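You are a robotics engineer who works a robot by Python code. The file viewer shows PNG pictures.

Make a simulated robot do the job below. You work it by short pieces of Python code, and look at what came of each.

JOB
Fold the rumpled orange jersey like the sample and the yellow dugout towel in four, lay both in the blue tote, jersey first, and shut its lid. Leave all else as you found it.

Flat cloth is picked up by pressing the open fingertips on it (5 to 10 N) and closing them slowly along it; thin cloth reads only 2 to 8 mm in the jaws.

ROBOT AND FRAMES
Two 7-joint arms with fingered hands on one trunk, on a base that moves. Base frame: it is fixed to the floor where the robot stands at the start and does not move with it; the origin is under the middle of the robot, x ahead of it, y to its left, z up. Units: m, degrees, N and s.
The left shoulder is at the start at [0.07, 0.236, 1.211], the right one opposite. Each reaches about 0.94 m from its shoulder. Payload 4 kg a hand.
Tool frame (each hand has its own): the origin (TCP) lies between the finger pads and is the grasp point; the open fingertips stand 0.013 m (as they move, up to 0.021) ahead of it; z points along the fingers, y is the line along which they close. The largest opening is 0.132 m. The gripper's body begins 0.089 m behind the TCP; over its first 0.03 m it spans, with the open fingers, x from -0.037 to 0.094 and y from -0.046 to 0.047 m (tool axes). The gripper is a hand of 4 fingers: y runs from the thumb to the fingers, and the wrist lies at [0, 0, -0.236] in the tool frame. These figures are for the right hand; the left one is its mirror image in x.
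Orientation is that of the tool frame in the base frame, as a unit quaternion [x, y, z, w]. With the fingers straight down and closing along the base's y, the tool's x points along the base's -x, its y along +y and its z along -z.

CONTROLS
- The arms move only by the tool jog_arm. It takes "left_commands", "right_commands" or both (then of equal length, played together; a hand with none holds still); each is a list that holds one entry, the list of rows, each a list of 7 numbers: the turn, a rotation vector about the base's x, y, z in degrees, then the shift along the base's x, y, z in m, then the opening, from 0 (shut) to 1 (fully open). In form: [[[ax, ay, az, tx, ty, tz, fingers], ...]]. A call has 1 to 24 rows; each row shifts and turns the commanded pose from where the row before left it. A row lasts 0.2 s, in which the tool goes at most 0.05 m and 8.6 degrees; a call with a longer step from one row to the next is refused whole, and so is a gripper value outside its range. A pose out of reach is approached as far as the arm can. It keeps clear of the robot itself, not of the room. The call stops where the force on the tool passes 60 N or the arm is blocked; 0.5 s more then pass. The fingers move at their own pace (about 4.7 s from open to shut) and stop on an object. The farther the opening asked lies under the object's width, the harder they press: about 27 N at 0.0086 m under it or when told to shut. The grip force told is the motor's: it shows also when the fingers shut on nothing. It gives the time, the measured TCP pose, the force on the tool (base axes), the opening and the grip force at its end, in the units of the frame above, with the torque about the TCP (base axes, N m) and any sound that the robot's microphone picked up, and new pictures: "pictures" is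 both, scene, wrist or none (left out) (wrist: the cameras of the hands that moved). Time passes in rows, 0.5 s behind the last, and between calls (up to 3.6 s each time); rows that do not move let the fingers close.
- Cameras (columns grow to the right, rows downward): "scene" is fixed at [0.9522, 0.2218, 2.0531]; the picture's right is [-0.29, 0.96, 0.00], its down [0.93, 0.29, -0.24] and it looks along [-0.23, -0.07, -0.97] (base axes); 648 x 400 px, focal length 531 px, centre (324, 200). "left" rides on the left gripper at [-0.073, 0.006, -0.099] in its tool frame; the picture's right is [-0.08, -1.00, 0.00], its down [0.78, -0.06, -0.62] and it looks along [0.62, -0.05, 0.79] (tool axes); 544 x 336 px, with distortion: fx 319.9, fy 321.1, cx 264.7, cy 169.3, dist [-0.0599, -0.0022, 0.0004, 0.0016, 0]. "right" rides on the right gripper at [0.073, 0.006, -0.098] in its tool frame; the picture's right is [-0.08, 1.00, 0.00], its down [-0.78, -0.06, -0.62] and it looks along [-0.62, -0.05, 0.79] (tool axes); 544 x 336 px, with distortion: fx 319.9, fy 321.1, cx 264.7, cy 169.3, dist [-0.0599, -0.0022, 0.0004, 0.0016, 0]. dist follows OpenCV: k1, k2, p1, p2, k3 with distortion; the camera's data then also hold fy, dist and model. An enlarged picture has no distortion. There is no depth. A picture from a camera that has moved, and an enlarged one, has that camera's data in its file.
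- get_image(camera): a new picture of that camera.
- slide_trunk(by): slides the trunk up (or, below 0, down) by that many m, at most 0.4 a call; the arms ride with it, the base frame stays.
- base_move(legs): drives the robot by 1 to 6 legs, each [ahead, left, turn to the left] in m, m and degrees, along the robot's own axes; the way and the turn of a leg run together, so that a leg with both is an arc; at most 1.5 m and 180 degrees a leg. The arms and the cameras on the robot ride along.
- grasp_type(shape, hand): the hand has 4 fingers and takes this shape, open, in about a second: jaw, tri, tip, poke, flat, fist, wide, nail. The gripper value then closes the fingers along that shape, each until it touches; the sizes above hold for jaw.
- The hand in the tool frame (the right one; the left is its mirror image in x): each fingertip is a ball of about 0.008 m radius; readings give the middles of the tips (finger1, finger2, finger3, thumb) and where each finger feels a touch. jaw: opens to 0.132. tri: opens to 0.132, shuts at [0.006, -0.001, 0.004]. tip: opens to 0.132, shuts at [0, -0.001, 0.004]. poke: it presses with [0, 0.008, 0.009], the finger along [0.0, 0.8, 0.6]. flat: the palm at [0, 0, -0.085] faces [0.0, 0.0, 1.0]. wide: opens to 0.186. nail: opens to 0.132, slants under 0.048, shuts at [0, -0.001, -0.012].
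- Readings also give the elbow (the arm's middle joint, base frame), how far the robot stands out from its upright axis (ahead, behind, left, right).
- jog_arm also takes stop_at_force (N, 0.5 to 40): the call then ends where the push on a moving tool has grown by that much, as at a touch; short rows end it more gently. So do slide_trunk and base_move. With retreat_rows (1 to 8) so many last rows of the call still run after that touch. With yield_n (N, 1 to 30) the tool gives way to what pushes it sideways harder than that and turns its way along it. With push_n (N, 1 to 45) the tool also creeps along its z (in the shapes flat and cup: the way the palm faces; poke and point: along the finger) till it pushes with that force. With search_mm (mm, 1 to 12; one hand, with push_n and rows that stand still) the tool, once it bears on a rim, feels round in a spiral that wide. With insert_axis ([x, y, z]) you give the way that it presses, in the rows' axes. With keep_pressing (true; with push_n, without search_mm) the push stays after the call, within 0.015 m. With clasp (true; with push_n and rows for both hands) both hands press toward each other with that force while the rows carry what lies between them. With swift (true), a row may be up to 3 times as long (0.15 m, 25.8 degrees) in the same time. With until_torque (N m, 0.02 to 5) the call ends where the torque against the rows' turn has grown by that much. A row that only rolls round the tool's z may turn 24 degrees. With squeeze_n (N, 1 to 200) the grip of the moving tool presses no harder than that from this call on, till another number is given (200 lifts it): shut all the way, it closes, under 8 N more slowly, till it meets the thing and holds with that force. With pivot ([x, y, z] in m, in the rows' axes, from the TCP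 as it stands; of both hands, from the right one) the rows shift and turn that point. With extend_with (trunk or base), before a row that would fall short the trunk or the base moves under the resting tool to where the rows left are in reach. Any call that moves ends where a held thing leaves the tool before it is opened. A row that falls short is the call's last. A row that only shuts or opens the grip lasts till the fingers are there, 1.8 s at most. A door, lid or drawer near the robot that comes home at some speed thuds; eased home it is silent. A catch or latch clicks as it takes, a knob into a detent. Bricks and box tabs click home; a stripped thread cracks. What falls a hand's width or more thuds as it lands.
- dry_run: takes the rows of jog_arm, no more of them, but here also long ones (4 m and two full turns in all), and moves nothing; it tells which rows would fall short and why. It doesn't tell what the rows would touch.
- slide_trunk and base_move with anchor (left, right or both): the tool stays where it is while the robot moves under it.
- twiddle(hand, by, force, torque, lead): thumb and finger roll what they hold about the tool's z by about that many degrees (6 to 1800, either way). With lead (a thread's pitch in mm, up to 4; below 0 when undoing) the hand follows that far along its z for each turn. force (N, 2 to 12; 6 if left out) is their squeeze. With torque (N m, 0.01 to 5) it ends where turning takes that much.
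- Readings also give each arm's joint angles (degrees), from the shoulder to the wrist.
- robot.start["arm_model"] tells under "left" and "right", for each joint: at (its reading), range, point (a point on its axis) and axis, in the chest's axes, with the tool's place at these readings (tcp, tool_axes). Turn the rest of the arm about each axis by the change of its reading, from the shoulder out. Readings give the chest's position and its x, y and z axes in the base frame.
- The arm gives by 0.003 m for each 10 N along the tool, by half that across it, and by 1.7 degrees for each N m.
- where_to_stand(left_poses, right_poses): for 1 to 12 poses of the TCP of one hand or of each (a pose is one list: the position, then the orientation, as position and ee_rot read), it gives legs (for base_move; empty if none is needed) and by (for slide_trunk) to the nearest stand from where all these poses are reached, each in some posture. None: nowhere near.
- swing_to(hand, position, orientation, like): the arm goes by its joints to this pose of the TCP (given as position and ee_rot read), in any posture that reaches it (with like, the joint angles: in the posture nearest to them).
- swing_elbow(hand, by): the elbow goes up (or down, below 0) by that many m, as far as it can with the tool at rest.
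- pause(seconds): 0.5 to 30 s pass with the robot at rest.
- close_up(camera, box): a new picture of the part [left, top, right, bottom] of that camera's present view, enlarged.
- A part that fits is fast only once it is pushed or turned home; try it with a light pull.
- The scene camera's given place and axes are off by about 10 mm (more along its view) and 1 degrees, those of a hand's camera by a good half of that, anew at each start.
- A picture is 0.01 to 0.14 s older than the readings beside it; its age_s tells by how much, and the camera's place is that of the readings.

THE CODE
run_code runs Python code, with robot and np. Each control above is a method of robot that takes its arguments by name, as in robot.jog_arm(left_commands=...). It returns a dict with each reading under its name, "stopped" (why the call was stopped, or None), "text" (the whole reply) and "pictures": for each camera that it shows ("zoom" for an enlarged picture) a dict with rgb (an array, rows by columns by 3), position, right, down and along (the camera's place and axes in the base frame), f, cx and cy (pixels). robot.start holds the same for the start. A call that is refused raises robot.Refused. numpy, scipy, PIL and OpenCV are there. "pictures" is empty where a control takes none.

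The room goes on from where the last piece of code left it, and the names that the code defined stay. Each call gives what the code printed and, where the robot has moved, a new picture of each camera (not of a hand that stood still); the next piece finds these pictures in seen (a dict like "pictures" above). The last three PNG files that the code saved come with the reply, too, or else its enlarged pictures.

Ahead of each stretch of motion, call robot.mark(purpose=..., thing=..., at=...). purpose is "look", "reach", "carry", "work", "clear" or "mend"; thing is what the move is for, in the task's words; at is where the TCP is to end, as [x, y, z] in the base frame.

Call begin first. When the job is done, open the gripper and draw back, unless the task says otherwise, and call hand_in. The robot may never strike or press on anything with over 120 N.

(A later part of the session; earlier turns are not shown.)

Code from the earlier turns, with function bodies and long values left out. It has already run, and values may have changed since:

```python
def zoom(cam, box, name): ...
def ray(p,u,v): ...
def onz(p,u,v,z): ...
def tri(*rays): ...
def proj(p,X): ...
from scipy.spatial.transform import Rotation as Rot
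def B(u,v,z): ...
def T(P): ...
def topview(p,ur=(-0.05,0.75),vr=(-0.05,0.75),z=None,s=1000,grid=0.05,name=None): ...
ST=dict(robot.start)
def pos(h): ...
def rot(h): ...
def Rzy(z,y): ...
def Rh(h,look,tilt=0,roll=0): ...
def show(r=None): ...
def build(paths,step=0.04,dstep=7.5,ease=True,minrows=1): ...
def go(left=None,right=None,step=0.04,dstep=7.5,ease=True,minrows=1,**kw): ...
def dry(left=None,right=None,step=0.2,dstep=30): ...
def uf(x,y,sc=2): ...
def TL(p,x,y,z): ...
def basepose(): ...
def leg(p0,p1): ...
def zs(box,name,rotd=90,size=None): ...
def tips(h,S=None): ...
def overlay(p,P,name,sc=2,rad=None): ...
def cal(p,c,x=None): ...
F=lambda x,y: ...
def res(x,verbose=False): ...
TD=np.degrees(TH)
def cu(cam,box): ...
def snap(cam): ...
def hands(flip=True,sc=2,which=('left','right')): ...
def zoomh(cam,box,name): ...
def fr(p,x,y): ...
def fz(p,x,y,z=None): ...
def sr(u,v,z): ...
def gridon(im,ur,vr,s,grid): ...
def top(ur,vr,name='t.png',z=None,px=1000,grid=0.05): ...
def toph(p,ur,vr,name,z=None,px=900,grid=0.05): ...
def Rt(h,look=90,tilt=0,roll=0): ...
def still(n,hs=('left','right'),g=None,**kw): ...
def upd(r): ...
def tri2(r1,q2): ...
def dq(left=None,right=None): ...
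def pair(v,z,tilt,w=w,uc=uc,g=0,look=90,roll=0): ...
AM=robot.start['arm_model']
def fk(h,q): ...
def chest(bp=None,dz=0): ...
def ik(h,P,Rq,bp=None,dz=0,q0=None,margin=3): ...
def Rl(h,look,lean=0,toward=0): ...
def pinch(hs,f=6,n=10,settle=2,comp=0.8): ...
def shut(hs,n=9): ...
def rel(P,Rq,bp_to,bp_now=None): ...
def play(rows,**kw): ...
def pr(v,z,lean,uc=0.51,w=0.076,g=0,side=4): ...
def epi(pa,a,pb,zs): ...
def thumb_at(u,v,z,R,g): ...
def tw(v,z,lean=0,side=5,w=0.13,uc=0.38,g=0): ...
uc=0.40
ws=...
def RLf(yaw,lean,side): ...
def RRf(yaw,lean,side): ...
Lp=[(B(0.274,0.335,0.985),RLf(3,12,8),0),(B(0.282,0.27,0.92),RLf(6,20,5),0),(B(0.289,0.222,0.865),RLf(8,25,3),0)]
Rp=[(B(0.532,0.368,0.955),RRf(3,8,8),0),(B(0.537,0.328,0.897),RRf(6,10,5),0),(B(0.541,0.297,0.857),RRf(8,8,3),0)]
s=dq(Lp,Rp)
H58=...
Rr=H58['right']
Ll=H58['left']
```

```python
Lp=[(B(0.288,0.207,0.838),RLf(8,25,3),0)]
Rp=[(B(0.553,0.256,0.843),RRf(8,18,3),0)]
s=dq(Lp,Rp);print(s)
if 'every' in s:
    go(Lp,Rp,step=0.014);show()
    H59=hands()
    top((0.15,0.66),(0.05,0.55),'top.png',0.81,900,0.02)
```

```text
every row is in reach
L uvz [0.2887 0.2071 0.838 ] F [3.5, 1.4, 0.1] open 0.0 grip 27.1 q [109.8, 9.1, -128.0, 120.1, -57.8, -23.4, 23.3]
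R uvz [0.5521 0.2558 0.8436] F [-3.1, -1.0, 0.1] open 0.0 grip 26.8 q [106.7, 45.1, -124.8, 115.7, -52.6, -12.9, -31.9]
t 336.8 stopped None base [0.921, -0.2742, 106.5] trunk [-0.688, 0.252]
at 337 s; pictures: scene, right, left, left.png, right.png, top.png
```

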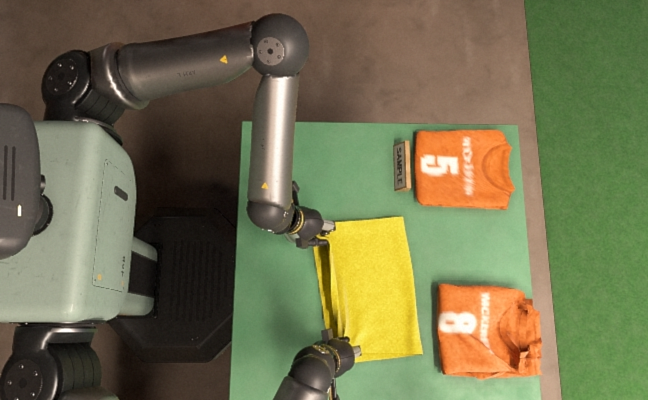

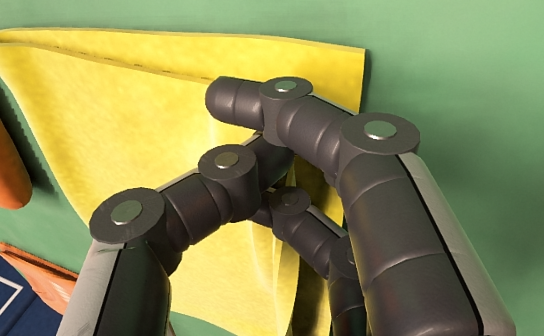

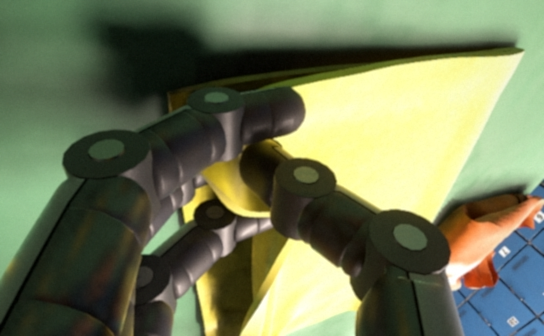

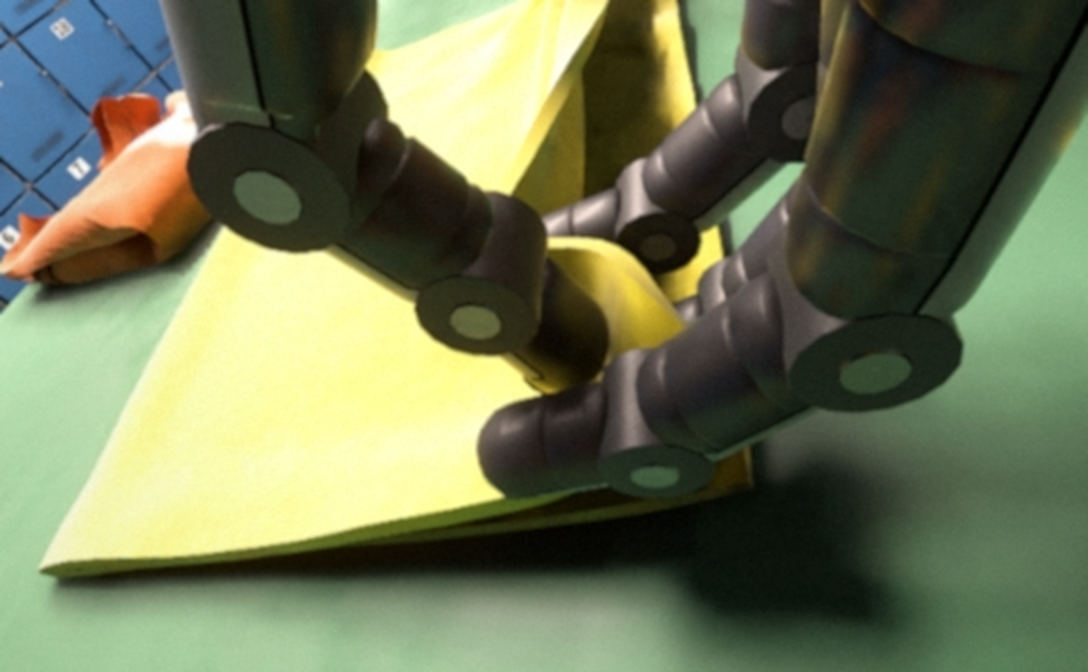

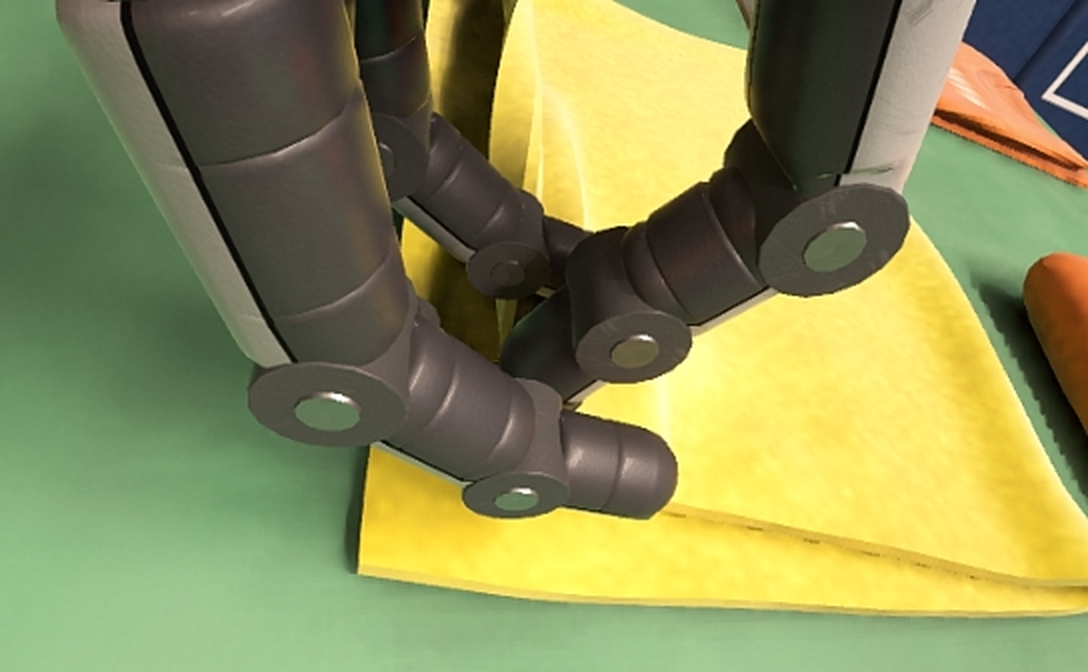

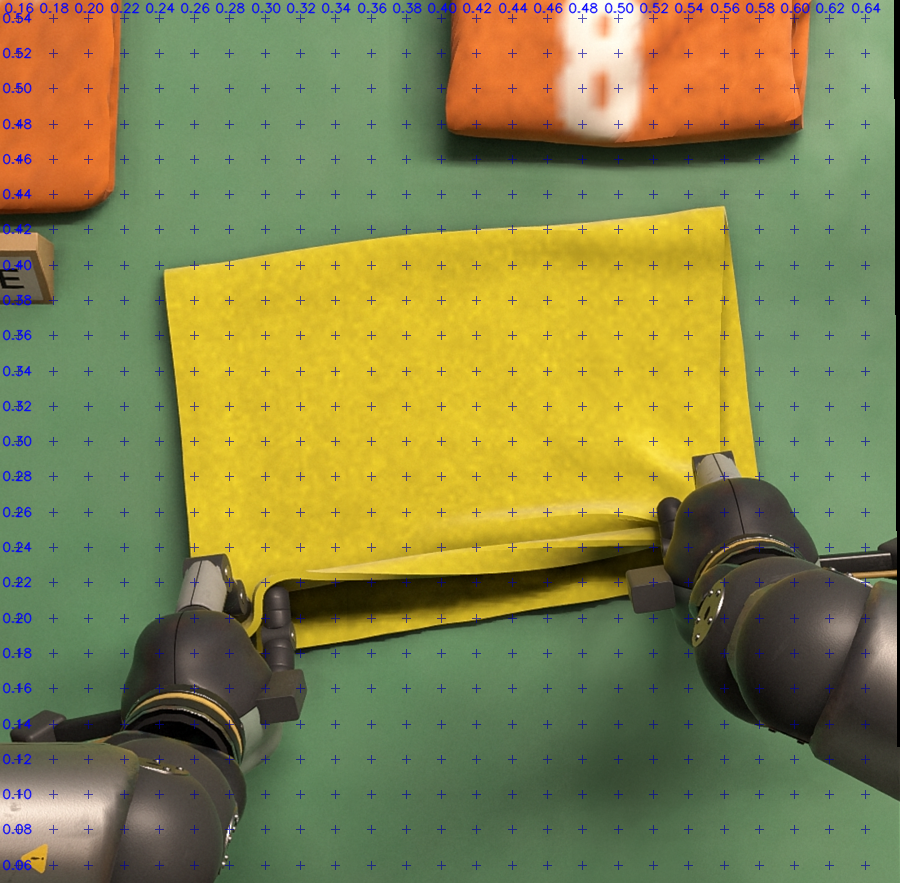

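```python
robot.mark(purpose='clear',thing='yellow dugout towel',at=list(map(float,B(0.563,0.245,0.84))))
go([(B(0.289,0.208,0.838),RLf(8,25,3),0.16),(B(0.289,0.205,0.840),RLf(8,25,3),0.33)],[(B(0.552,0.256,0.843),RRf(8,18,3),0.0),(B(0.562,0.253,0.838),RRf(8,18,3),0.0)],minrows=8,ease=False)
go(None,[(B(0.563,0.248,0.838),RRf(8,18,3),0.33)],minrows=8,ease=False);show()
H60=hands()
top((0.15,0.66),(0.05,0.55),'top.png',0.81,900,0.02)
```

```text
L uvz [0.2886 0.2053 0.8399] F [0.3, 0.2, 0.0] open 0.043 grip 0.0 q [110.1, 9.1, -127.8, 120.6, -58.1, -23.1, 23.3]
R uvz [0.5635 0.2483 0.8374] F [-0.1, -0.1, 0.0] open 0.0382 grip 0.1 q [105.4, 47.7, -124.1, 117.1, -53.1, -14.7, -33.6]
t 341.5 stopped None base [0.921, -0.2742, 106.5] trunk [-0.688, 0.252]
at 342 s; pictures: scene, right, left, left.png, right.png, top.png
```

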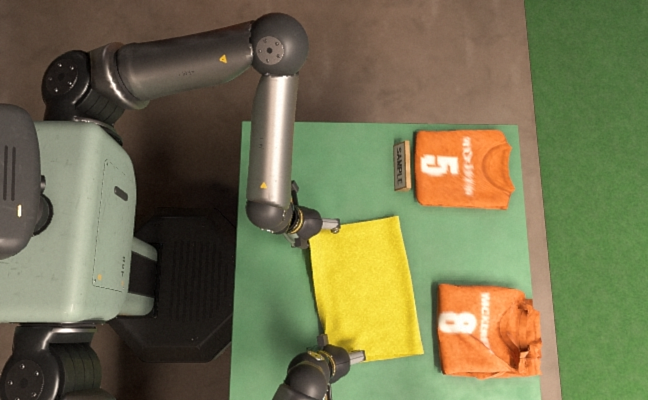

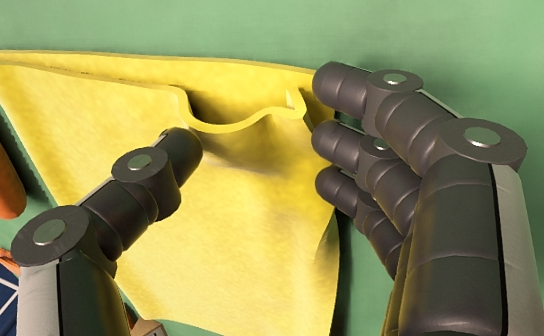

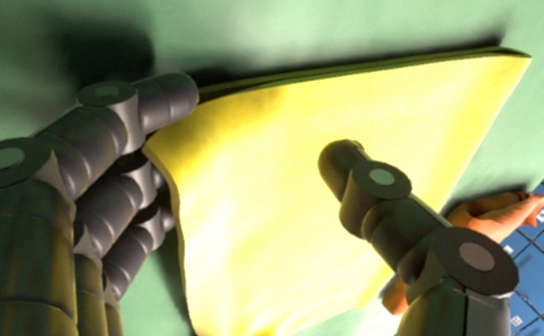

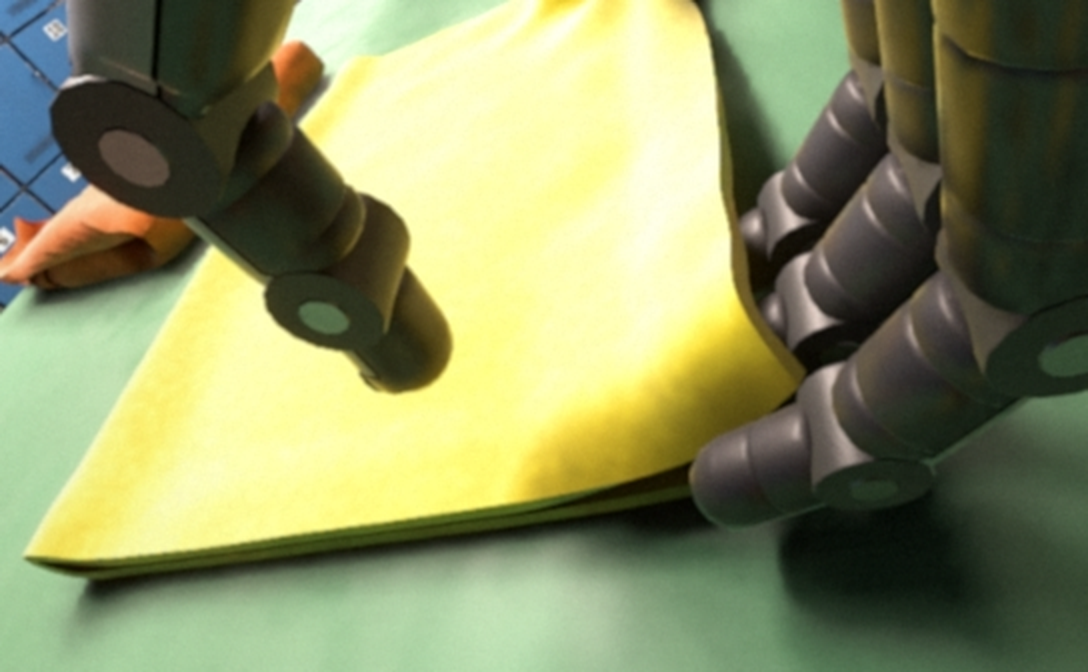

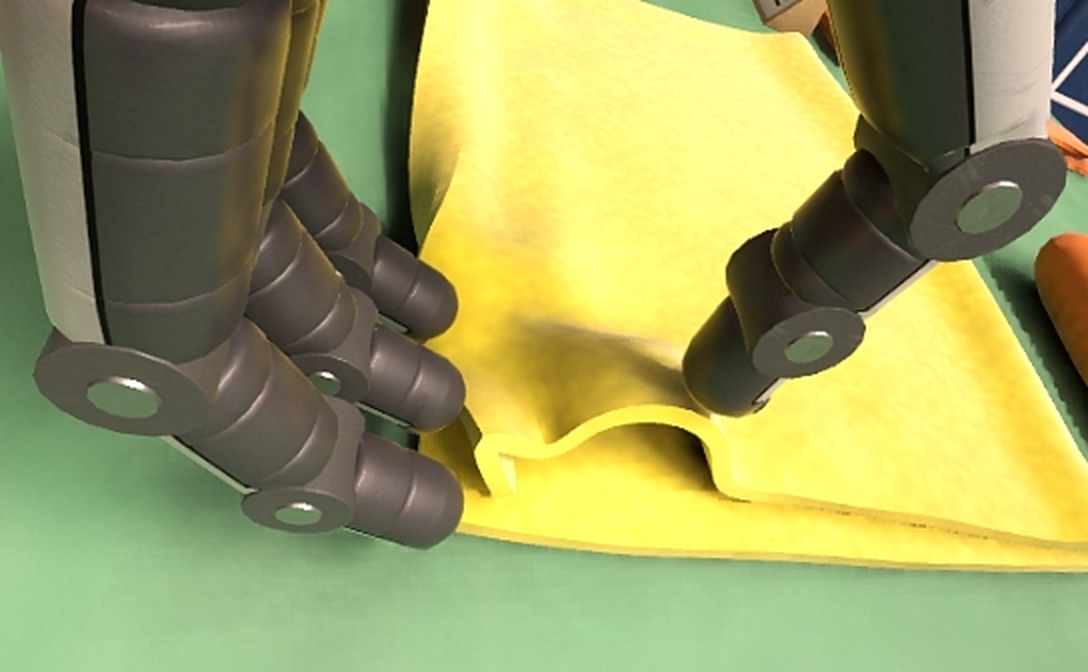

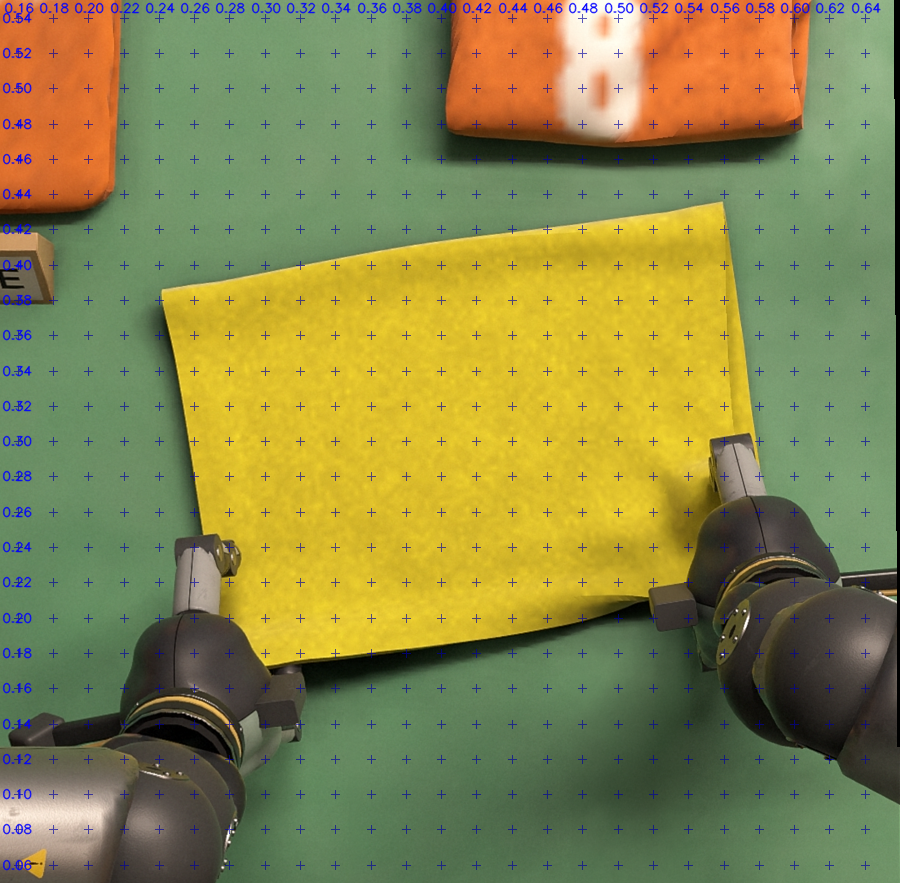

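```python
print([k for k in ST.keys()])
print(basepose())
```

```text
['stopped', 'text', 'clock', 'left_position', 'left_ee_rot', 'left_contact_force', 'left_torque', 'left_opening', 'left_finger_force', 'left_shape', 'left_fingertips', 'left_joint angles', 'left_elbow', 'right_position', 'right_ee_rot', 'right_contact_force', 'right_torque', 'right_opening', 'right_finger_force', 'right_shape', 'right_fingertips', 'right_joint angles', 'right_elbow', 'trunk travel left (down, up)', 'robot x, y, heading', 'stands out', 'chest position', 'chest axes', 'pictures', 'arm_model', "left joints allow a turn about the tool's z of", "right joints allow a turn about the tool's z of", 'left hand out of reach, approached as far as the arm can', 'stopped in row 5 (left hand)', 'left_mean force', 'right_mean force', 'right hand out of reach, approached as far as the arm can', 'stopped in row 8 (left hand)', 'cut short']
(np.float64(0.3445179846493482), np.float64(-0.2819412559187585), np.float64(90.24800073934207))
at 342 s; pictures: none, as the robot has not moved
```

```python
print(np.array(AM['left']['range']).tolist(),np.array(AM['right']['range']).tolist())
print(ST['stands out'])
def chain(h,poses,bp,dz=0,q=None,verbose=True):
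    out=[]
    for P,R_ in poses:
        q,ep,er,pts=ik(h,P,R_,bp,dz,q0=q);out.append((round(ep,1),round(er,1),q.round(0).tolist(),pts[3].round(2).tolist()))
    return out
Lseq=[(B(0.305,0.195,0.82),Rt('left',98.5)),(B(0.43,0.215,0.93),Rt('left',98.5)),(B(0.56,0.235,0.835),Rl('left',98.5,20,188.5))]
Rseq=[(B(0.28,0.36,0.82),Rt('right',278.5)),(B(0.405,0.38,0.93),Rt('right',278.5)),(B(0.535,0.40,0.835),Rl('right',278.5,20,188.5))]
for bp in[(0.66,-0.14,135),(0.66,-0.12,125),(0.62,-0.12,120),(0.66,-0.10,140)]:
    print(bp)
    for o in chain('left',Lseq,bp):print('  L',o)
    for o in chain('right',Rseq,bp):print('  R',o)
```

```text
[[-66.0, 170.0], [-23.0, 147.0], [-147.0, 147.0], [2.0, 144.0], [-84.0, 84.0], [-115.0, 115.0], [-172.0, 172.0]] [[-66.0, 170.0], [-23.0, 147.0], [-147.0, 147.0], [2.0, 144.0], [-84.0, 84.0], [-115.0, 115.0], [-172.0, 172.0]]
[0.58, 0.29, 0.35, 0.56]
(0.66, -0.14, 135)
  L (np.float64(0.0), np.float64(0.0), [99.0, 9.0, -117.0, 95.0, -64.0, 7.0, 49.0], [0.19, -0.03, 1.25])
  L (np.float64(0.0), np.float64(0.0), [109.0, -2.0, -104.0, 99.0, -73.0, 16.0, 66.0], [0.25, 0.01, 1.31])
  L (np.float64(22.4), np.float64(16.1), [91.0, -20.0, -102.0, 91.0, -81.0, -5.0, 74.0], [0.33, 0.07, 1.21])
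  R (np.float64(0.0), np.float64(0.0), [100.0, 6.0, -129.0, 67.0, -58.0, 24.0, -79.0], [0.54, 0.33, 1.25])
  R (np.float64(0.0), np.float64(0.0), [118.0, 28.0, -127.0, 98.0, -64.0, 21.0, -76.0], [0.68, 0.38, 1.34])
  R (np.float64(0.0), np.float64(0.0), [115.0, 67.0, -137.0, 119.0, -45.0, -1.0, -97.0], [0.9, 0.4, 1.25])
(0.66, -0.12, 125)
  L (np.float64(0.0), np.float64(0.0), [103.0, 23.0, -122.0, 109.0, -61.0, 3.0, 57.0], [0.15, 0.0, 1.27])
  L (np.float64(0.0), np.float64(0.0), [112.0, 10.0, -108.0, 114.0, -68.0, 15.0, 77.0], [0.22, 0.05, 1.33])
  L (np.float64(10.2), np.float64(7.7), [98.0, -20.0, -108.0, 94.0, -81.0, 4.0, 87.0], [0.37, 0.14, 1.24])
  R (np.float64(0.0), np.float64(0.0), [97.0, -11.0, -128.0, 53.0, -60.0, 29.0, -84.0], [0.55, 0.29, 1.23])
  R (np.float64(0.0), np.float64(0.0), [114.0, 14.0, -122.0, 90.0, -65.0, 24.0, -78.0], [0.68, 0.36, 1.34])
  R (np.float64(0.0), np.float64(0.0), [108.0, 51.0, -130.0, 115.0, -42.0, 1.0, -93.0], [0.89, 0.41, 1.26])
(0.62, -0.12, 120)
  L (np.float64(0.0), np.float64(0.0), [104.0, 25.0, -123.0, 116.0, -61.0, 0.0, 66.0], [0.12, 0.04, 1.27])
  L (np.float64(0.0), np.float64(0.0), [113.0, 10.0, -107.0, 118.0, -68.0, 14.0, 86.0], [0.19, 0.08, 1.34])
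  L (np.float64(11.5), np.float64(8.7), [97.0, -20.0, -107.0, 95.0, -81.0, 5.0, 92.0], [0.35, 0.17, 1.24])
  R (np.float64(0.0), np.float64(0.0), [99.0, -11.0, -128.0, 60.0, -59.0, 27.0, -83.0], [0.55, 0.3, 1.24])
  R (np.float64(0.0), np.float64(0.0), [116.0, 13.0, -122.0, 93.0, -63.0, 24.0, -79.0], [0.68, 0.36, 1.34])
  R (np.float64(0.0), np.float64(0.0), [109.0, 49.0, -131.0, 115.0, -41.0, 3.0, -97.0], [0.89, 0.39, 1.27])
(0.66, -0.1, 140)
  L (np.float64(0.0), np.float64(0.0), [100.0, 8.0, -117.0, 99.0, -63.0, 6.0, 49.0], [0.18, -0.03, 1.26])
  L (np.float64(0.0), np.float64(0.0), [109.0, -3.0, -102.0, 105.0, -72.0, 15.0, 67.0], [0.24, 0.01, 1.32])
  L (np.float64(24.4), np.float64(17.5), [90.0, -20.0, -101.0, 98.0, -81.0, -7.0, 76.0], [0.31, 0.08, 1.2])
  R (np.float64(0.0), np.float64(0.0), [103.0, 13.0, -128.0, 80.0, -57.0, 18.0, -70.0], [0.53, 0.38, 1.27])
  R (np.float64(0.0), np.float64(0.0), [121.0, 34.0, -128.0, 109.0, -64.0, 18.0, -68.0], [0.67, 0.43, 1.35])
  R (np.float64(0.0), np.float64(0.0), [117.0, 78.0, -138.0, 128.0, -49.0, -8.0, -94.0], [0.9, 0.44, 1.23])
at 342 s; pictures: none, as the robot has not moved
```

```python
def RS(h,lean,side,yaw=8.5):
    # closing along table heading yaw, thumb on the left; lean>0: fingers point to -u
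    a=np.radians(yaw+180+TD);ax=np.array([np.sin(a),-np.cos(a),0])
    R_=Rl('left',90+yaw,side,90+yaw) if h=='left' else Rl('right',270+yaw,side,270+yaw)
    return Rot.from_rotvec(ax*np.radians(lean))*R_
for ln,sd in[(0,0),(0,12),(10,15)]:
  Lseq=[(B(0.305,0.195,0.82),RS('left',0,0)),(B(0.43,0.215,0.93),RS('left',0,sd)),(B(0.56,0.235,0.835),RS('left',ln,sd))]
  Rseq=[(B(0.28,0.36,0.82),RS('right',0,0)),(B(0.405,0.38,0.93),RS('right',0,sd)),(B(0.535,0.40,0.835),RS('right',ln,sd))]
  for bp in[(0.66,-0.12,125),(0.68,-0.11,120),(0.67,-0.10,115)]:
    l=chain('left',Lseq,bp);r=chain('right',Rseq,bp)
    print(ln,sd,bp,'L',[(float(o[0]),float(o[1])) for o in l],l[-1][2],'R',[(float(o[0]),float(o[1])) for o in r],r[0][2])
```

```text
0 0 (0.66, -0.12, 125) L [(0.0, 0.0), (0.0, 0.0), (0.0, 0.0)] [101.0, -12.0, -111.0, 101.0, -65.0, 6.0, 86.0] R [(0.0, 0.0), (0.0, 0.0), (0.0, 0.0)] [97.0, -11.0, -128.0, 53.0, -60.0, 29.0, -84.0]
0 0 (0.68, -0.11, 120) L [(0.0, 0.0), (0.0, 0.0), (0.0, 0.0)] [103.0, -4.0, -113.0, 109.0, -63.0, 5.0, 90.0] R [(4.6, 2.8), (0.0, 0.0), (0.0, 0.0)] [92.0, -20.0, -123.0, 40.0, -65.0, 26.0, -93.0]
0 0 (0.67, -0.1, 115) L [(0.0, 0.0), (0.0, 0.0), (0.0, 0.0)] [104.0, -1.0, -115.0, 114.0, -61.0, 3.0, 96.0] R [(9.3, 5.6), (0.0, 0.0), (0.0, 0.0)] [86.0, -20.0, -104.0, 39.0, -74.0, 7.0, -102.0]
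0 12 (0.66, -0.12, 125) L [(0.0, 0.0), (0.0, 0.0), (0.0, 0.0)] [102.0, -12.0, -112.0, 111.0, -64.0, -9.0, 94.0] R [(0.0, 0.0), (0.0, 0.0), (0.0, 0.0)] [97.0, -11.0, -128.0, 53.0, -60.0, 29.0, -84.0]
0 12 (0.68, -0.11, 120) L [(0.0, 0.0), (0.0, 0.0), (0.0, 0.0)] [103.0, -4.0, -114.0, 118.0, -63.0, -11.0, 98.0] R [(4.6, 2.8), (0.0, 0.0), (0.0, 0.0)] [92.0, -20.0, -123.0, 40.0, -65.0, 26.0, -93.0]
0 12 (0.67, -0.1, 115) L [(0.0, 0.0), (0.0, 0.0), (0.0, 0.0)] [105.0, -3.0, -116.0, 123.0, -63.0, -12.0, 106.0] R [(9.3, 5.6), (0.0, 0.0), (0.0, 0.0)] [86.0, -20.0, -104.0, 39.0, -74.0, 7.0, -102.0]
10 15 (0.66, -0.12, 125) L [(0.0, 0.0), (0.0, 0.0), (0.0, 0.0)] [100.0, -20.0, -110.0, 106.0, -77.0, -11.0, 98.0] R [(0.0, 0.0), (0.0, 0.0), (0.0, 0.0)] [97.0, -11.0, -128.0, 53.0, -60.0, 29.0, -84.0]
10 15 (0.68, -0.11, 120) L [(0.0, 0.0), (0.0, 0.0), (0.0, 0.0)] [106.0, -15.0, -115.0, 114.0, -71.0, -9.0, 105.0] R [(4.6, 2.8), (0.0, 0.0), (0.0, 0.0)] [92.0, -20.0, -123.0, 40.0, -65.0, 26.0, -93.0]
10 15 (0.67, -0.1, 115) L [(0.0, 0.0), (0.0, 0.0), (0.0, 0.0)] [107.0, -14.0, -116.0, 119.0, -70.0, -9.0, 112.0] R [(9.3, 5.6), (0.0, 0.0), (0.0, 0.0)] [86.0, -20.0, -104.0, 39.0, -74.0, 7.0, -102.0]
at 342 s; pictures: none, as the robot has not moved
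```

```python
bp=(0.66,-0.12,128)
PL,RLq=rel(B(0.30,0.185,0.95),RS('left',0,0),bp);PR,RRq=rel(B(0.275,0.365,0.95),RS('right',0,0),bp)
print(T(PL),T(PR))
Lp=[(B(0.287,0.193,0.856),RLf(8,25,3),0.38),(B(0.275,0.18,0.90),RLf(20,15,0),0.4),(PL,RLq,0.4)]
Rp=[(B(0.565,0.236,0.856),RRf(8,18,3),0.38),(B(0.53,0.24,0.92),RRf(20,10,0),0.4),(PR,RRq,0.4)]
s=dq(Lp,Rp);print(s)
if 'every' in s:
    robot.mark(purpose='reach',thing='yellow dugout towel',at=list(map(float,B(0.275,0.365,0.95))))
    go(Lp,Rp,step=0.035);show()
    r=upd(robot.base_move(legs=[leg(basepose(),bp)]));show();print(basepose())
    H61=hands()
    top((0.15,0.66),(0.05,0.55),'top.png',0.81,900,0.02)
```

```text
[0.24661211 0.1796207  0.95      ] [0.33704949 0.3372471  0.95      ]
every row is in reach
L uvz [0.2452 0.1797 0.9503] F [0.2, 0.3, 0.3] open 0.052 grip 0.0 q [118.6, 25.0, -115.1, 115.4, -67.8, 17.9, 58.7]
R uvz [0.337  0.3367 0.9497] F [-0.1, -0.1, -0.1] open 0.052 grip 0.0 q [111.8, -4.1, -123.0, 63.4, -68.1, 34.4, -82.4]
t 345.1 stopped None base [0.921, -0.2743, 106.5] trunk [-0.688, 0.252]
L uvz [0.3028 0.1854 0.9503] F [-0.5, 0.1, 0.2] open 0.052 grip 0.2 q [118.6, 25.0, -115.1, 115.4, -67.8, 17.9, 58.7]
R uvz [0.2788 0.3657 0.9494] F [0.3, 0.2, -0.1] open 0.052 grip 0.1 q [111.8, -4.1, -123.0, 63.4, -68.1, 34.4, -82.4]
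t 347.9 stopped None base [1.187, -0.0247, 144.4] trunk [-0.688, 0.252]
(np.float64(0.6697143455929668), np.float64(-0.11685468217931796), np.float64(128.14800073934208))
at 348 s; pictures: scene, right, left, left.png, right.png, top.png
```

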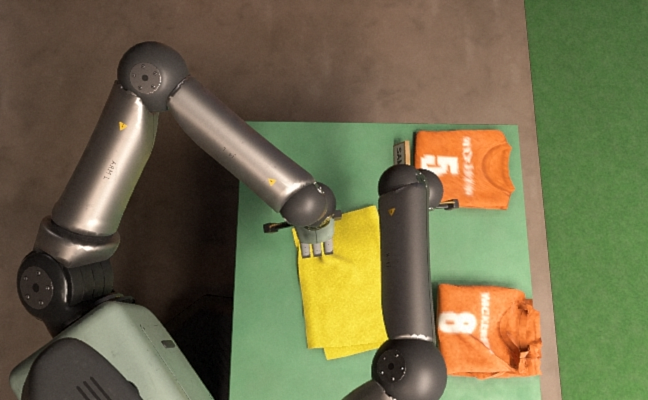

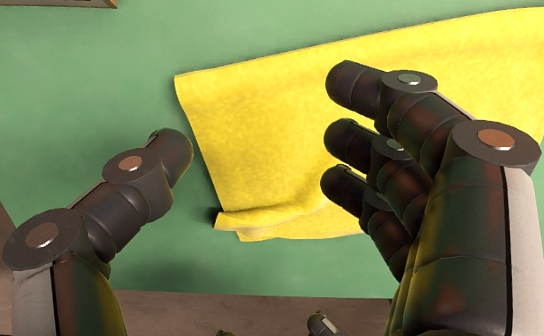

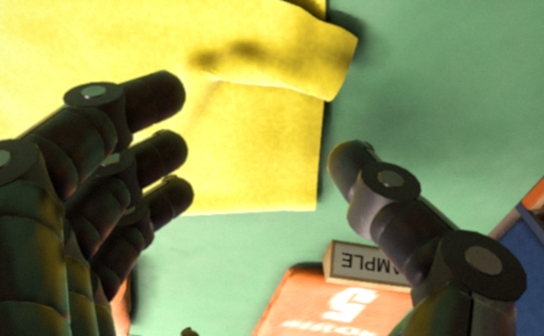

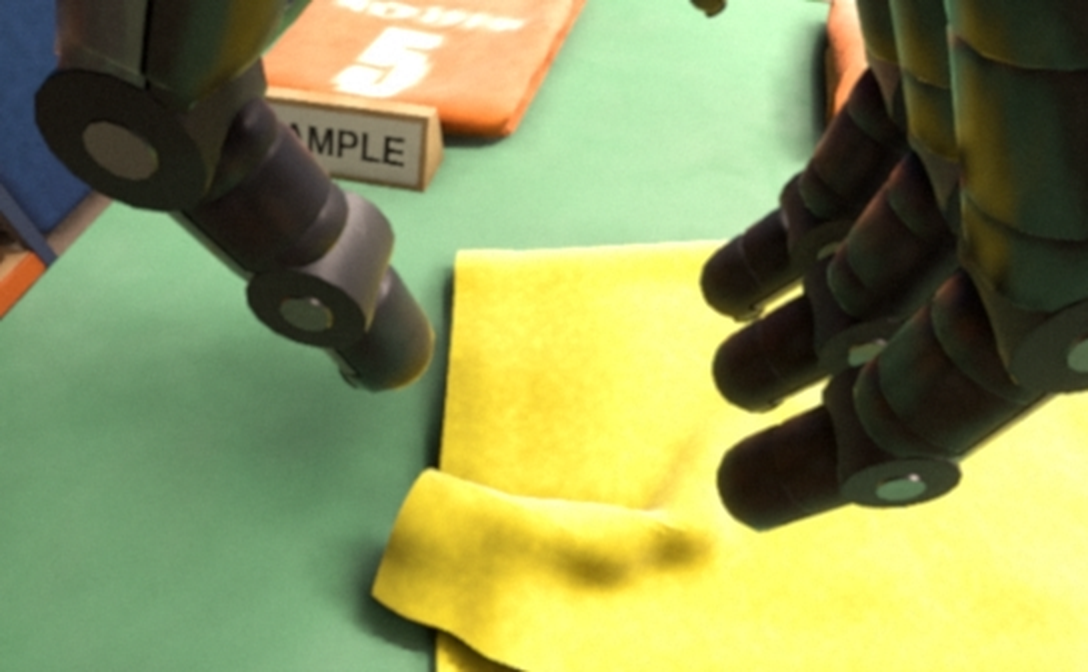

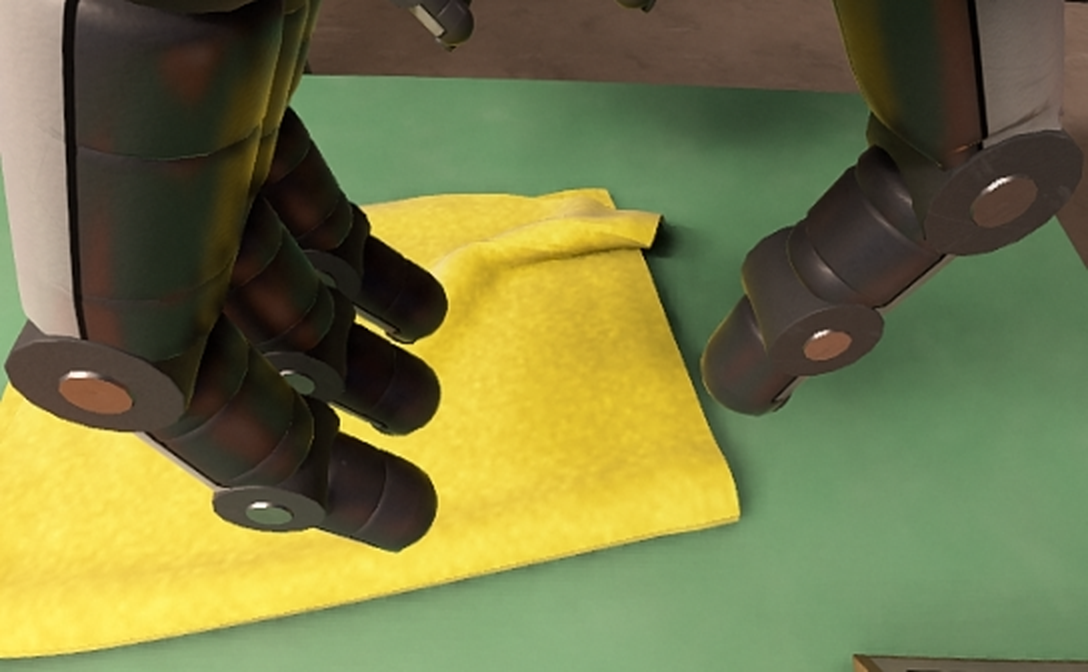

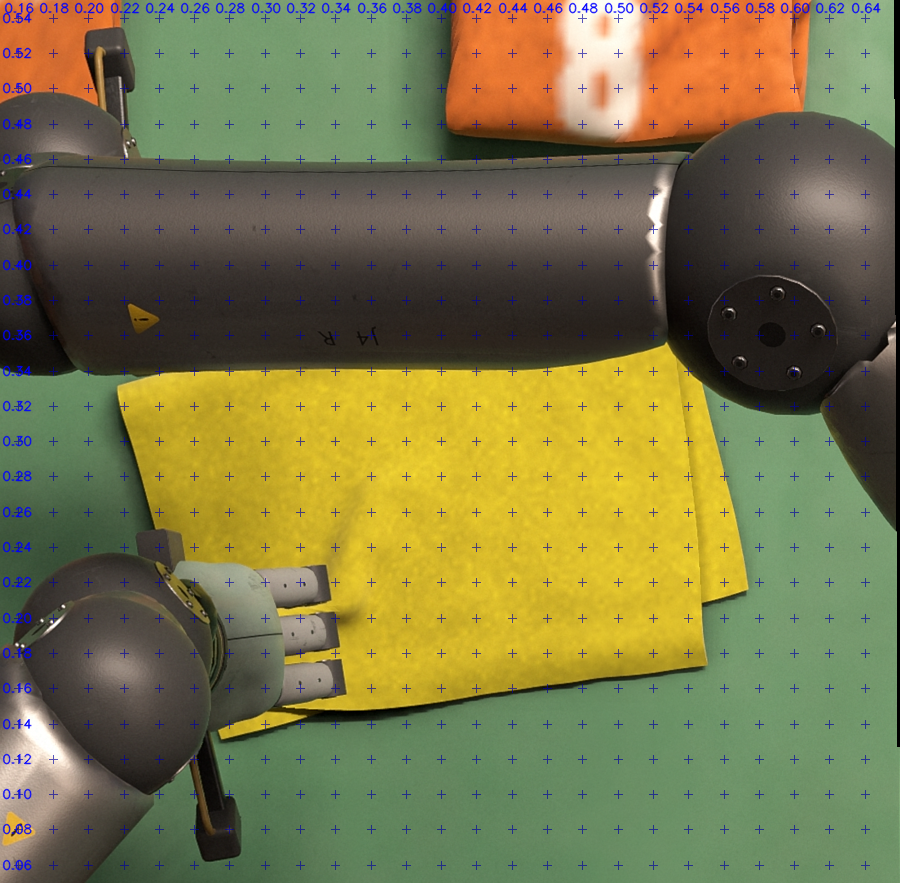

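```python
toph(H61['left'],(0.15,0.6),(0.05,0.5),'a.png',0.811,900,0.02)
toph(H61['right'],(0.15,0.6),(0.05,0.5),'b.png',0.811,900,0.02)
z2=zoomh('right',[400,130,720,330],'zr.png')
```

```text
at 348 s; pictures: a.png, b.png, zr.png
```

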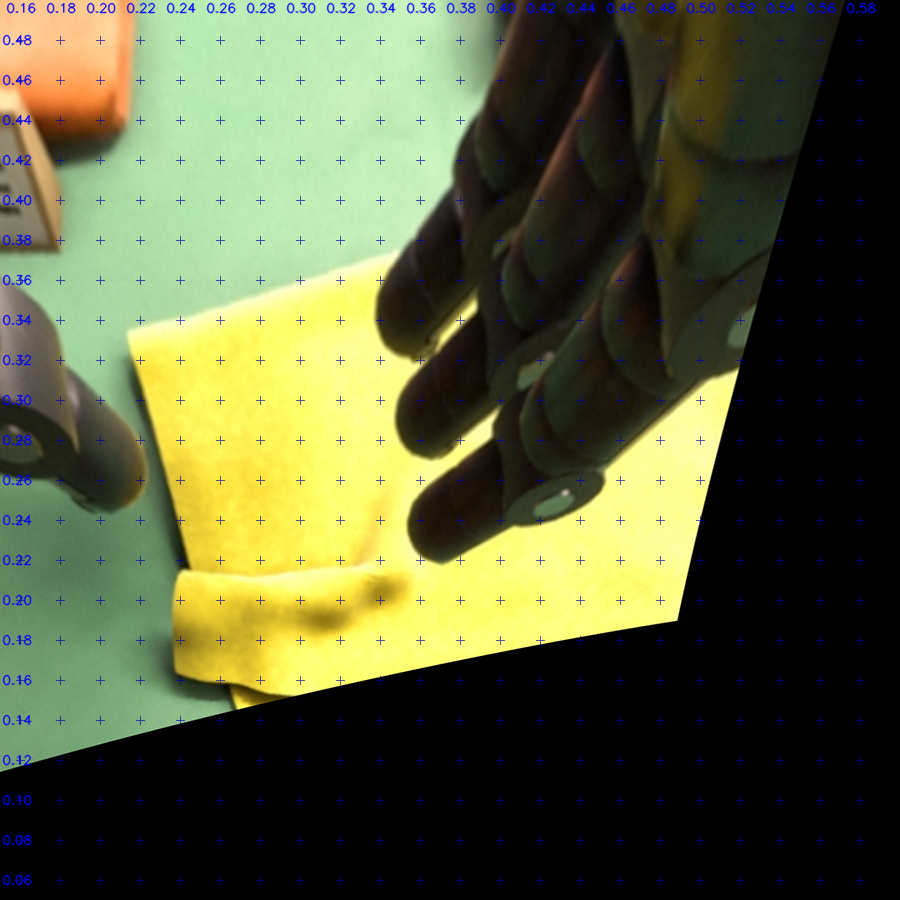

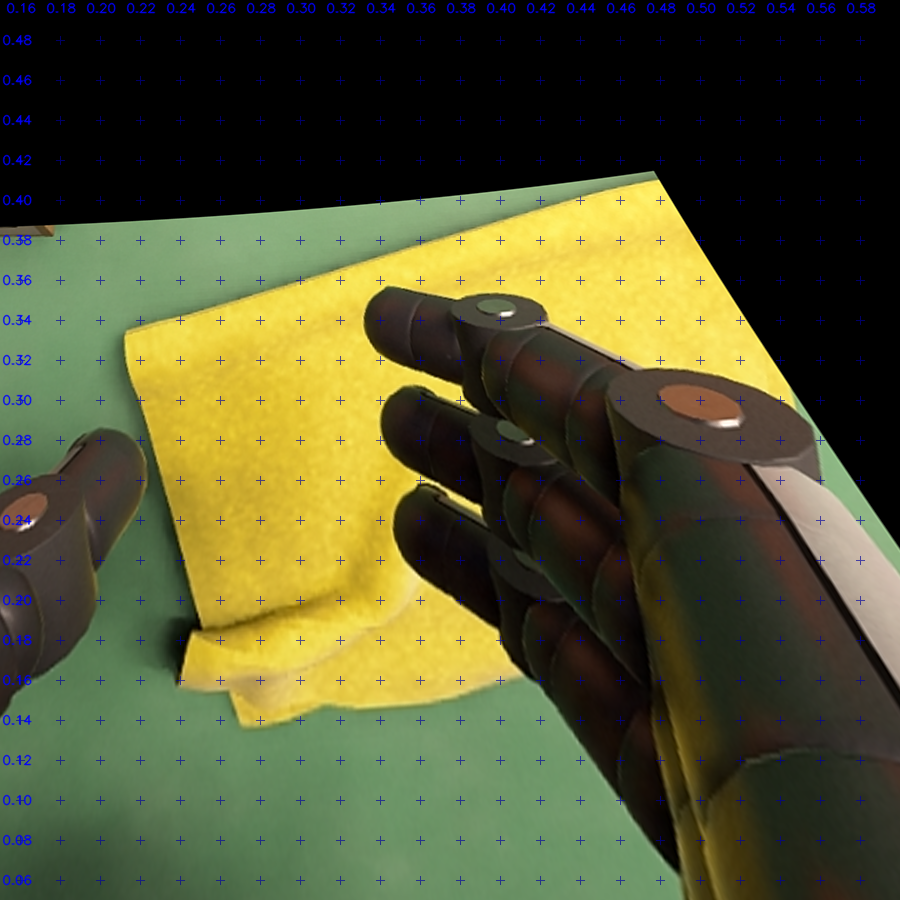

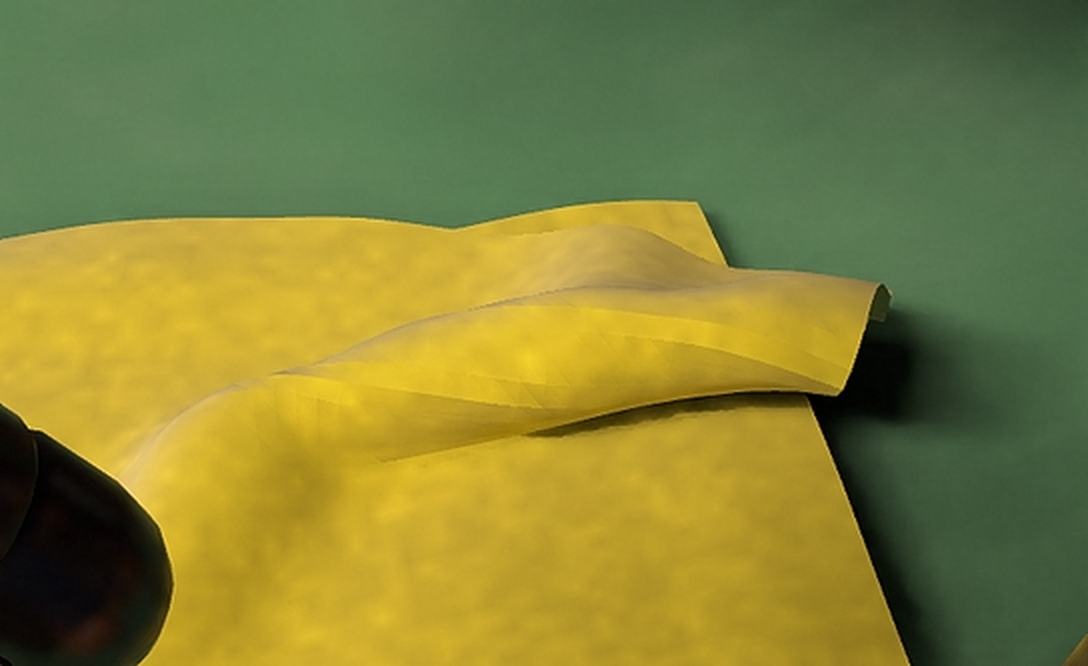

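```python
z1=zoomh('left',[330,430,730,672],'zl.png')
Ll=H61['left'];Rr=H61['right']
print('corner',[ (z,fz(Ll,373,595,z)) for z in(0.805,0.815,0.825)])
print(epi(Ll,(373,595),z2,[0.805,0.81,0.815,0.82,0.825,0.83]))
print(epi(Ll,(430,468),z2,[0.805,0.81,0.815,0.82,0.825,0.83,0.84]))
print(epi(Ll,(447,632),z2,[0.805,0.81,0.815,0.82,0.825,0.83,0.84]))
top((0.2,0.62),(0.08,0.36),'top.png',0.808,1000,0.02)
```

```text
corner [(0.805, array([0.2361, 0.1652, 0.805 ])), (0.815, array([0.2394, 0.1631, 0.815 ])), (0.825, array([0.2427, 0.161 , 0.825 ]))]
[(0.805, [0.236, 0.165, 0.805], 894, 347), (0.81, [0.238, 0.164, 0.81], 888, 320), (0.815, [0.239, 0.163, 0.815], 882, 293), (0.82, [0.241, 0.162, 0.82], 876, 265), (0.825, [0.243, 0.161, 0.825], 869, 236), (0.83, [0.244, 0.16, 0.83], 862, 208)]
[(0.805, [0.239, 0.218, 0.805], 884, 579), (0.81, [0.241, 0.216, 0.81], 877, 546), (0.815, [0.242, 0.214, 0.815], 870, 513), (0.82, [0.244, 0.212, 0.82], 864, 479), (0.825, [0.246, 0.209, 0.825], 857, 445), (0.83, [0.247, 0.207, 0.83], 850, 410), (0.84, [0.25, 0.203, 0.84], 835, 339)]
[(0.805, [0.266, 0.159, 0.805], 717, 315), (0.81, [0.267, 0.158, 0.81], 713, 289), (0.815, [0.268, 0.158, 0.815], 709, 262), (0.82, [0.269, 0.157, 0.82], 705, 235), (0.825, [0.27, 0.156, 0.825], 701, 208), (0.83, [0.272, 0.155, 0.83], 697, 179), (0.84, [0.274, 0.153, 0.84], 688, 122)]
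at 348 s; pictures: zl.png, top.png
```

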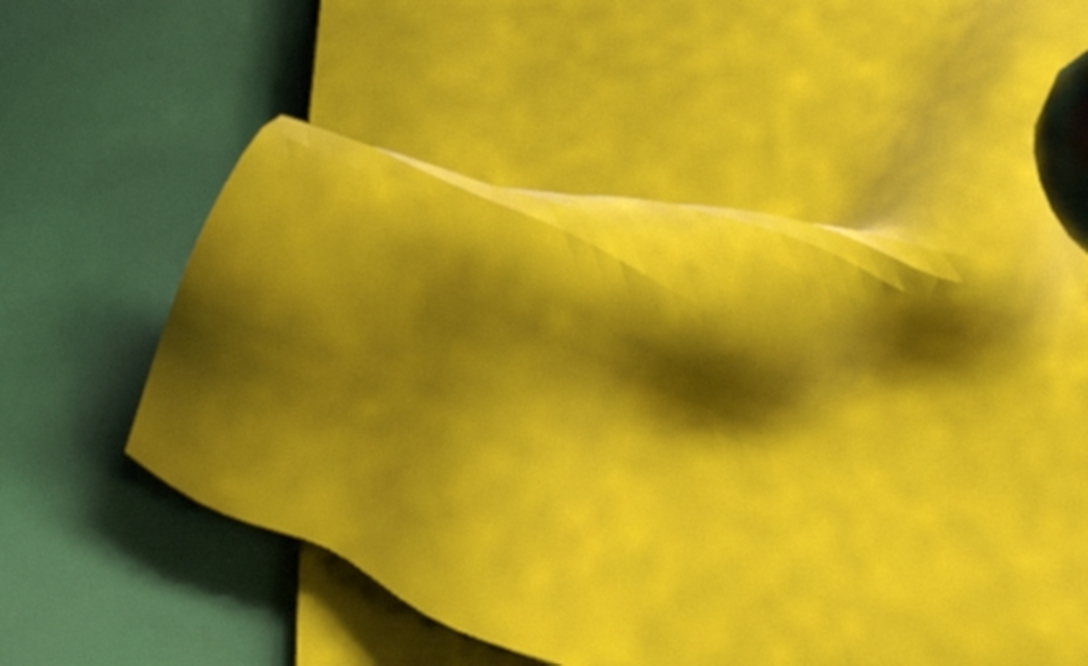

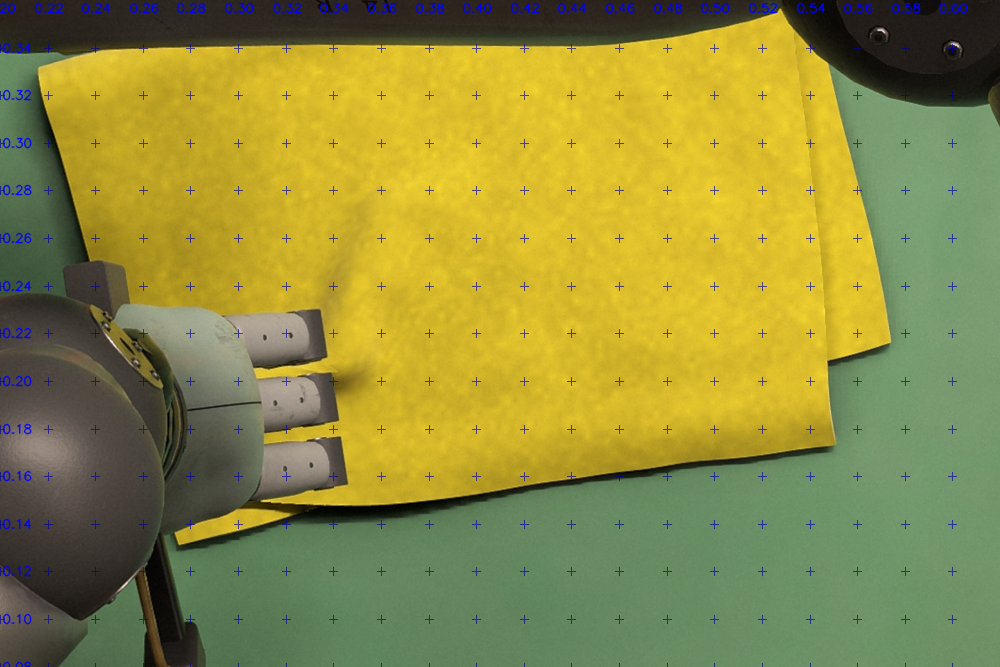

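```python
bp=basepose()
Lseq=[(B(0.277,0.20,0.829),Rt('left',10)),(B(0.25,0.35,0.99),Rl('left',15,8,15)),(B(0.285,0.21,0.83),Rt('left',15))]
Rseq=[(B(0.518,0.187,0.90),Rt('right',187)),(B(0.518,0.187,0.82),Rt('right',187)),(B(0.49,0.41,1.01),Rl('right',195,8,195)),(B(0.535,0.25,0.83),Rt('right',195))]
for o in chain('left',Lseq,bp):print('  L',o)
for o in chain('right',Rseq,bp):print('  R',o)
Lp=[(B(0.29,0.19,0.93),Rt('left',55),0.3),(B(0.277,0.20,0.885),Rt('left',10),0.28)]
Rp=[(B(0.42,0.27,0.93),Rt('right',230),0.3),(B(0.518,0.187,0.885),Rt('right',187),0.28)]
print(dq(Lp,Rp))
```

```text
L (np.float64(0.0), np.float64(0.0), [110.0, 19.0, -131.0, 105.0, -53.0, 10.0, -36.0], [0.17, -0.01, 1.3])
  L (np.float64(0.0), np.float64(0.0), [115.0, 5.0, -125.0, 65.0, -65.0, 43.0, -51.0], [0.24, 0.04, 1.34])
  L (np.float64(0.0), np.float64(0.0), [107.0, 18.0, -127.0, 103.0, -56.0, 10.0, -31.0], [0.17, -0.01, 1.29])
  R (np.float64(0.0), np.float64(0.0), [108.0, 20.0, -108.0, 134.0, -70.0, 5.0, 53.0], [0.69, 0.39, 1.31])
  R (np.float64(0.0), np.float64(0.0), [99.0, 18.0, -116.0, 129.0, -67.0, -7.0, 49.0], [0.67, 0.4, 1.25])
  R (np.float64(0.0), np.float64(0.0), [121.0, 40.0, -113.0, 106.0, -73.0, 22.0, -1.0], [0.82, 0.4, 1.34])
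  R (np.float64(0.0), np.float64(0.0), [102.0, 28.0, -118.0, 128.0, -66.0, -5.0, 29.0], [0.73, 0.42, 1.26])
every row is in reach
at 348 s; pictures: scene
```

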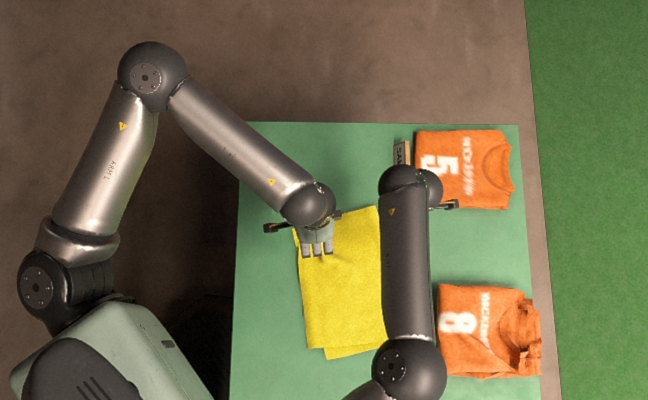

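```python
robot.mark(purpose='mend',thing='yellow dugout towel',at=list(map(float,B(0.518,0.187,0.82))))
Lp=[(B(0.29,0.19,0.93),Rt('left',55),0.3),(B(0.277,0.20,0.87),Rt('left',10),0.28)]
Rp=[(B(0.42,0.27,0.93),Rt('right',230),0.3),(B(0.518,0.187,0.865),Rt('right',187),0.28)]
go(Lp,Rp,step=0.04);show()
H62=hands()
toph(H62['right'],(0.42,0.62),(0.1,0.3),'b.png',0.808,800,0.02)
```

```text
L uvz [0.277  0.1999 0.8701] F [-0.3, 0.1, 0.4] open 0.0386 grip 0.1 q [113.9, 20.9, -126.8, 108.6, -57.2, 12.8, -33.8]
R uvz [0.5184 0.1869 0.8653] F [0.0, 0.0, -0.1] open 0.038 grip 0.0 q [104.1, 19.5, -110.6, 134.0, -69.7, -1.0, 53.0]
t 351.6 stopped None base [1.187, -0.0246, 144.4] trunk [-0.688, 0.252]
at 352 s; pictures: scene, right, left, left.png, right.png, b.png
```

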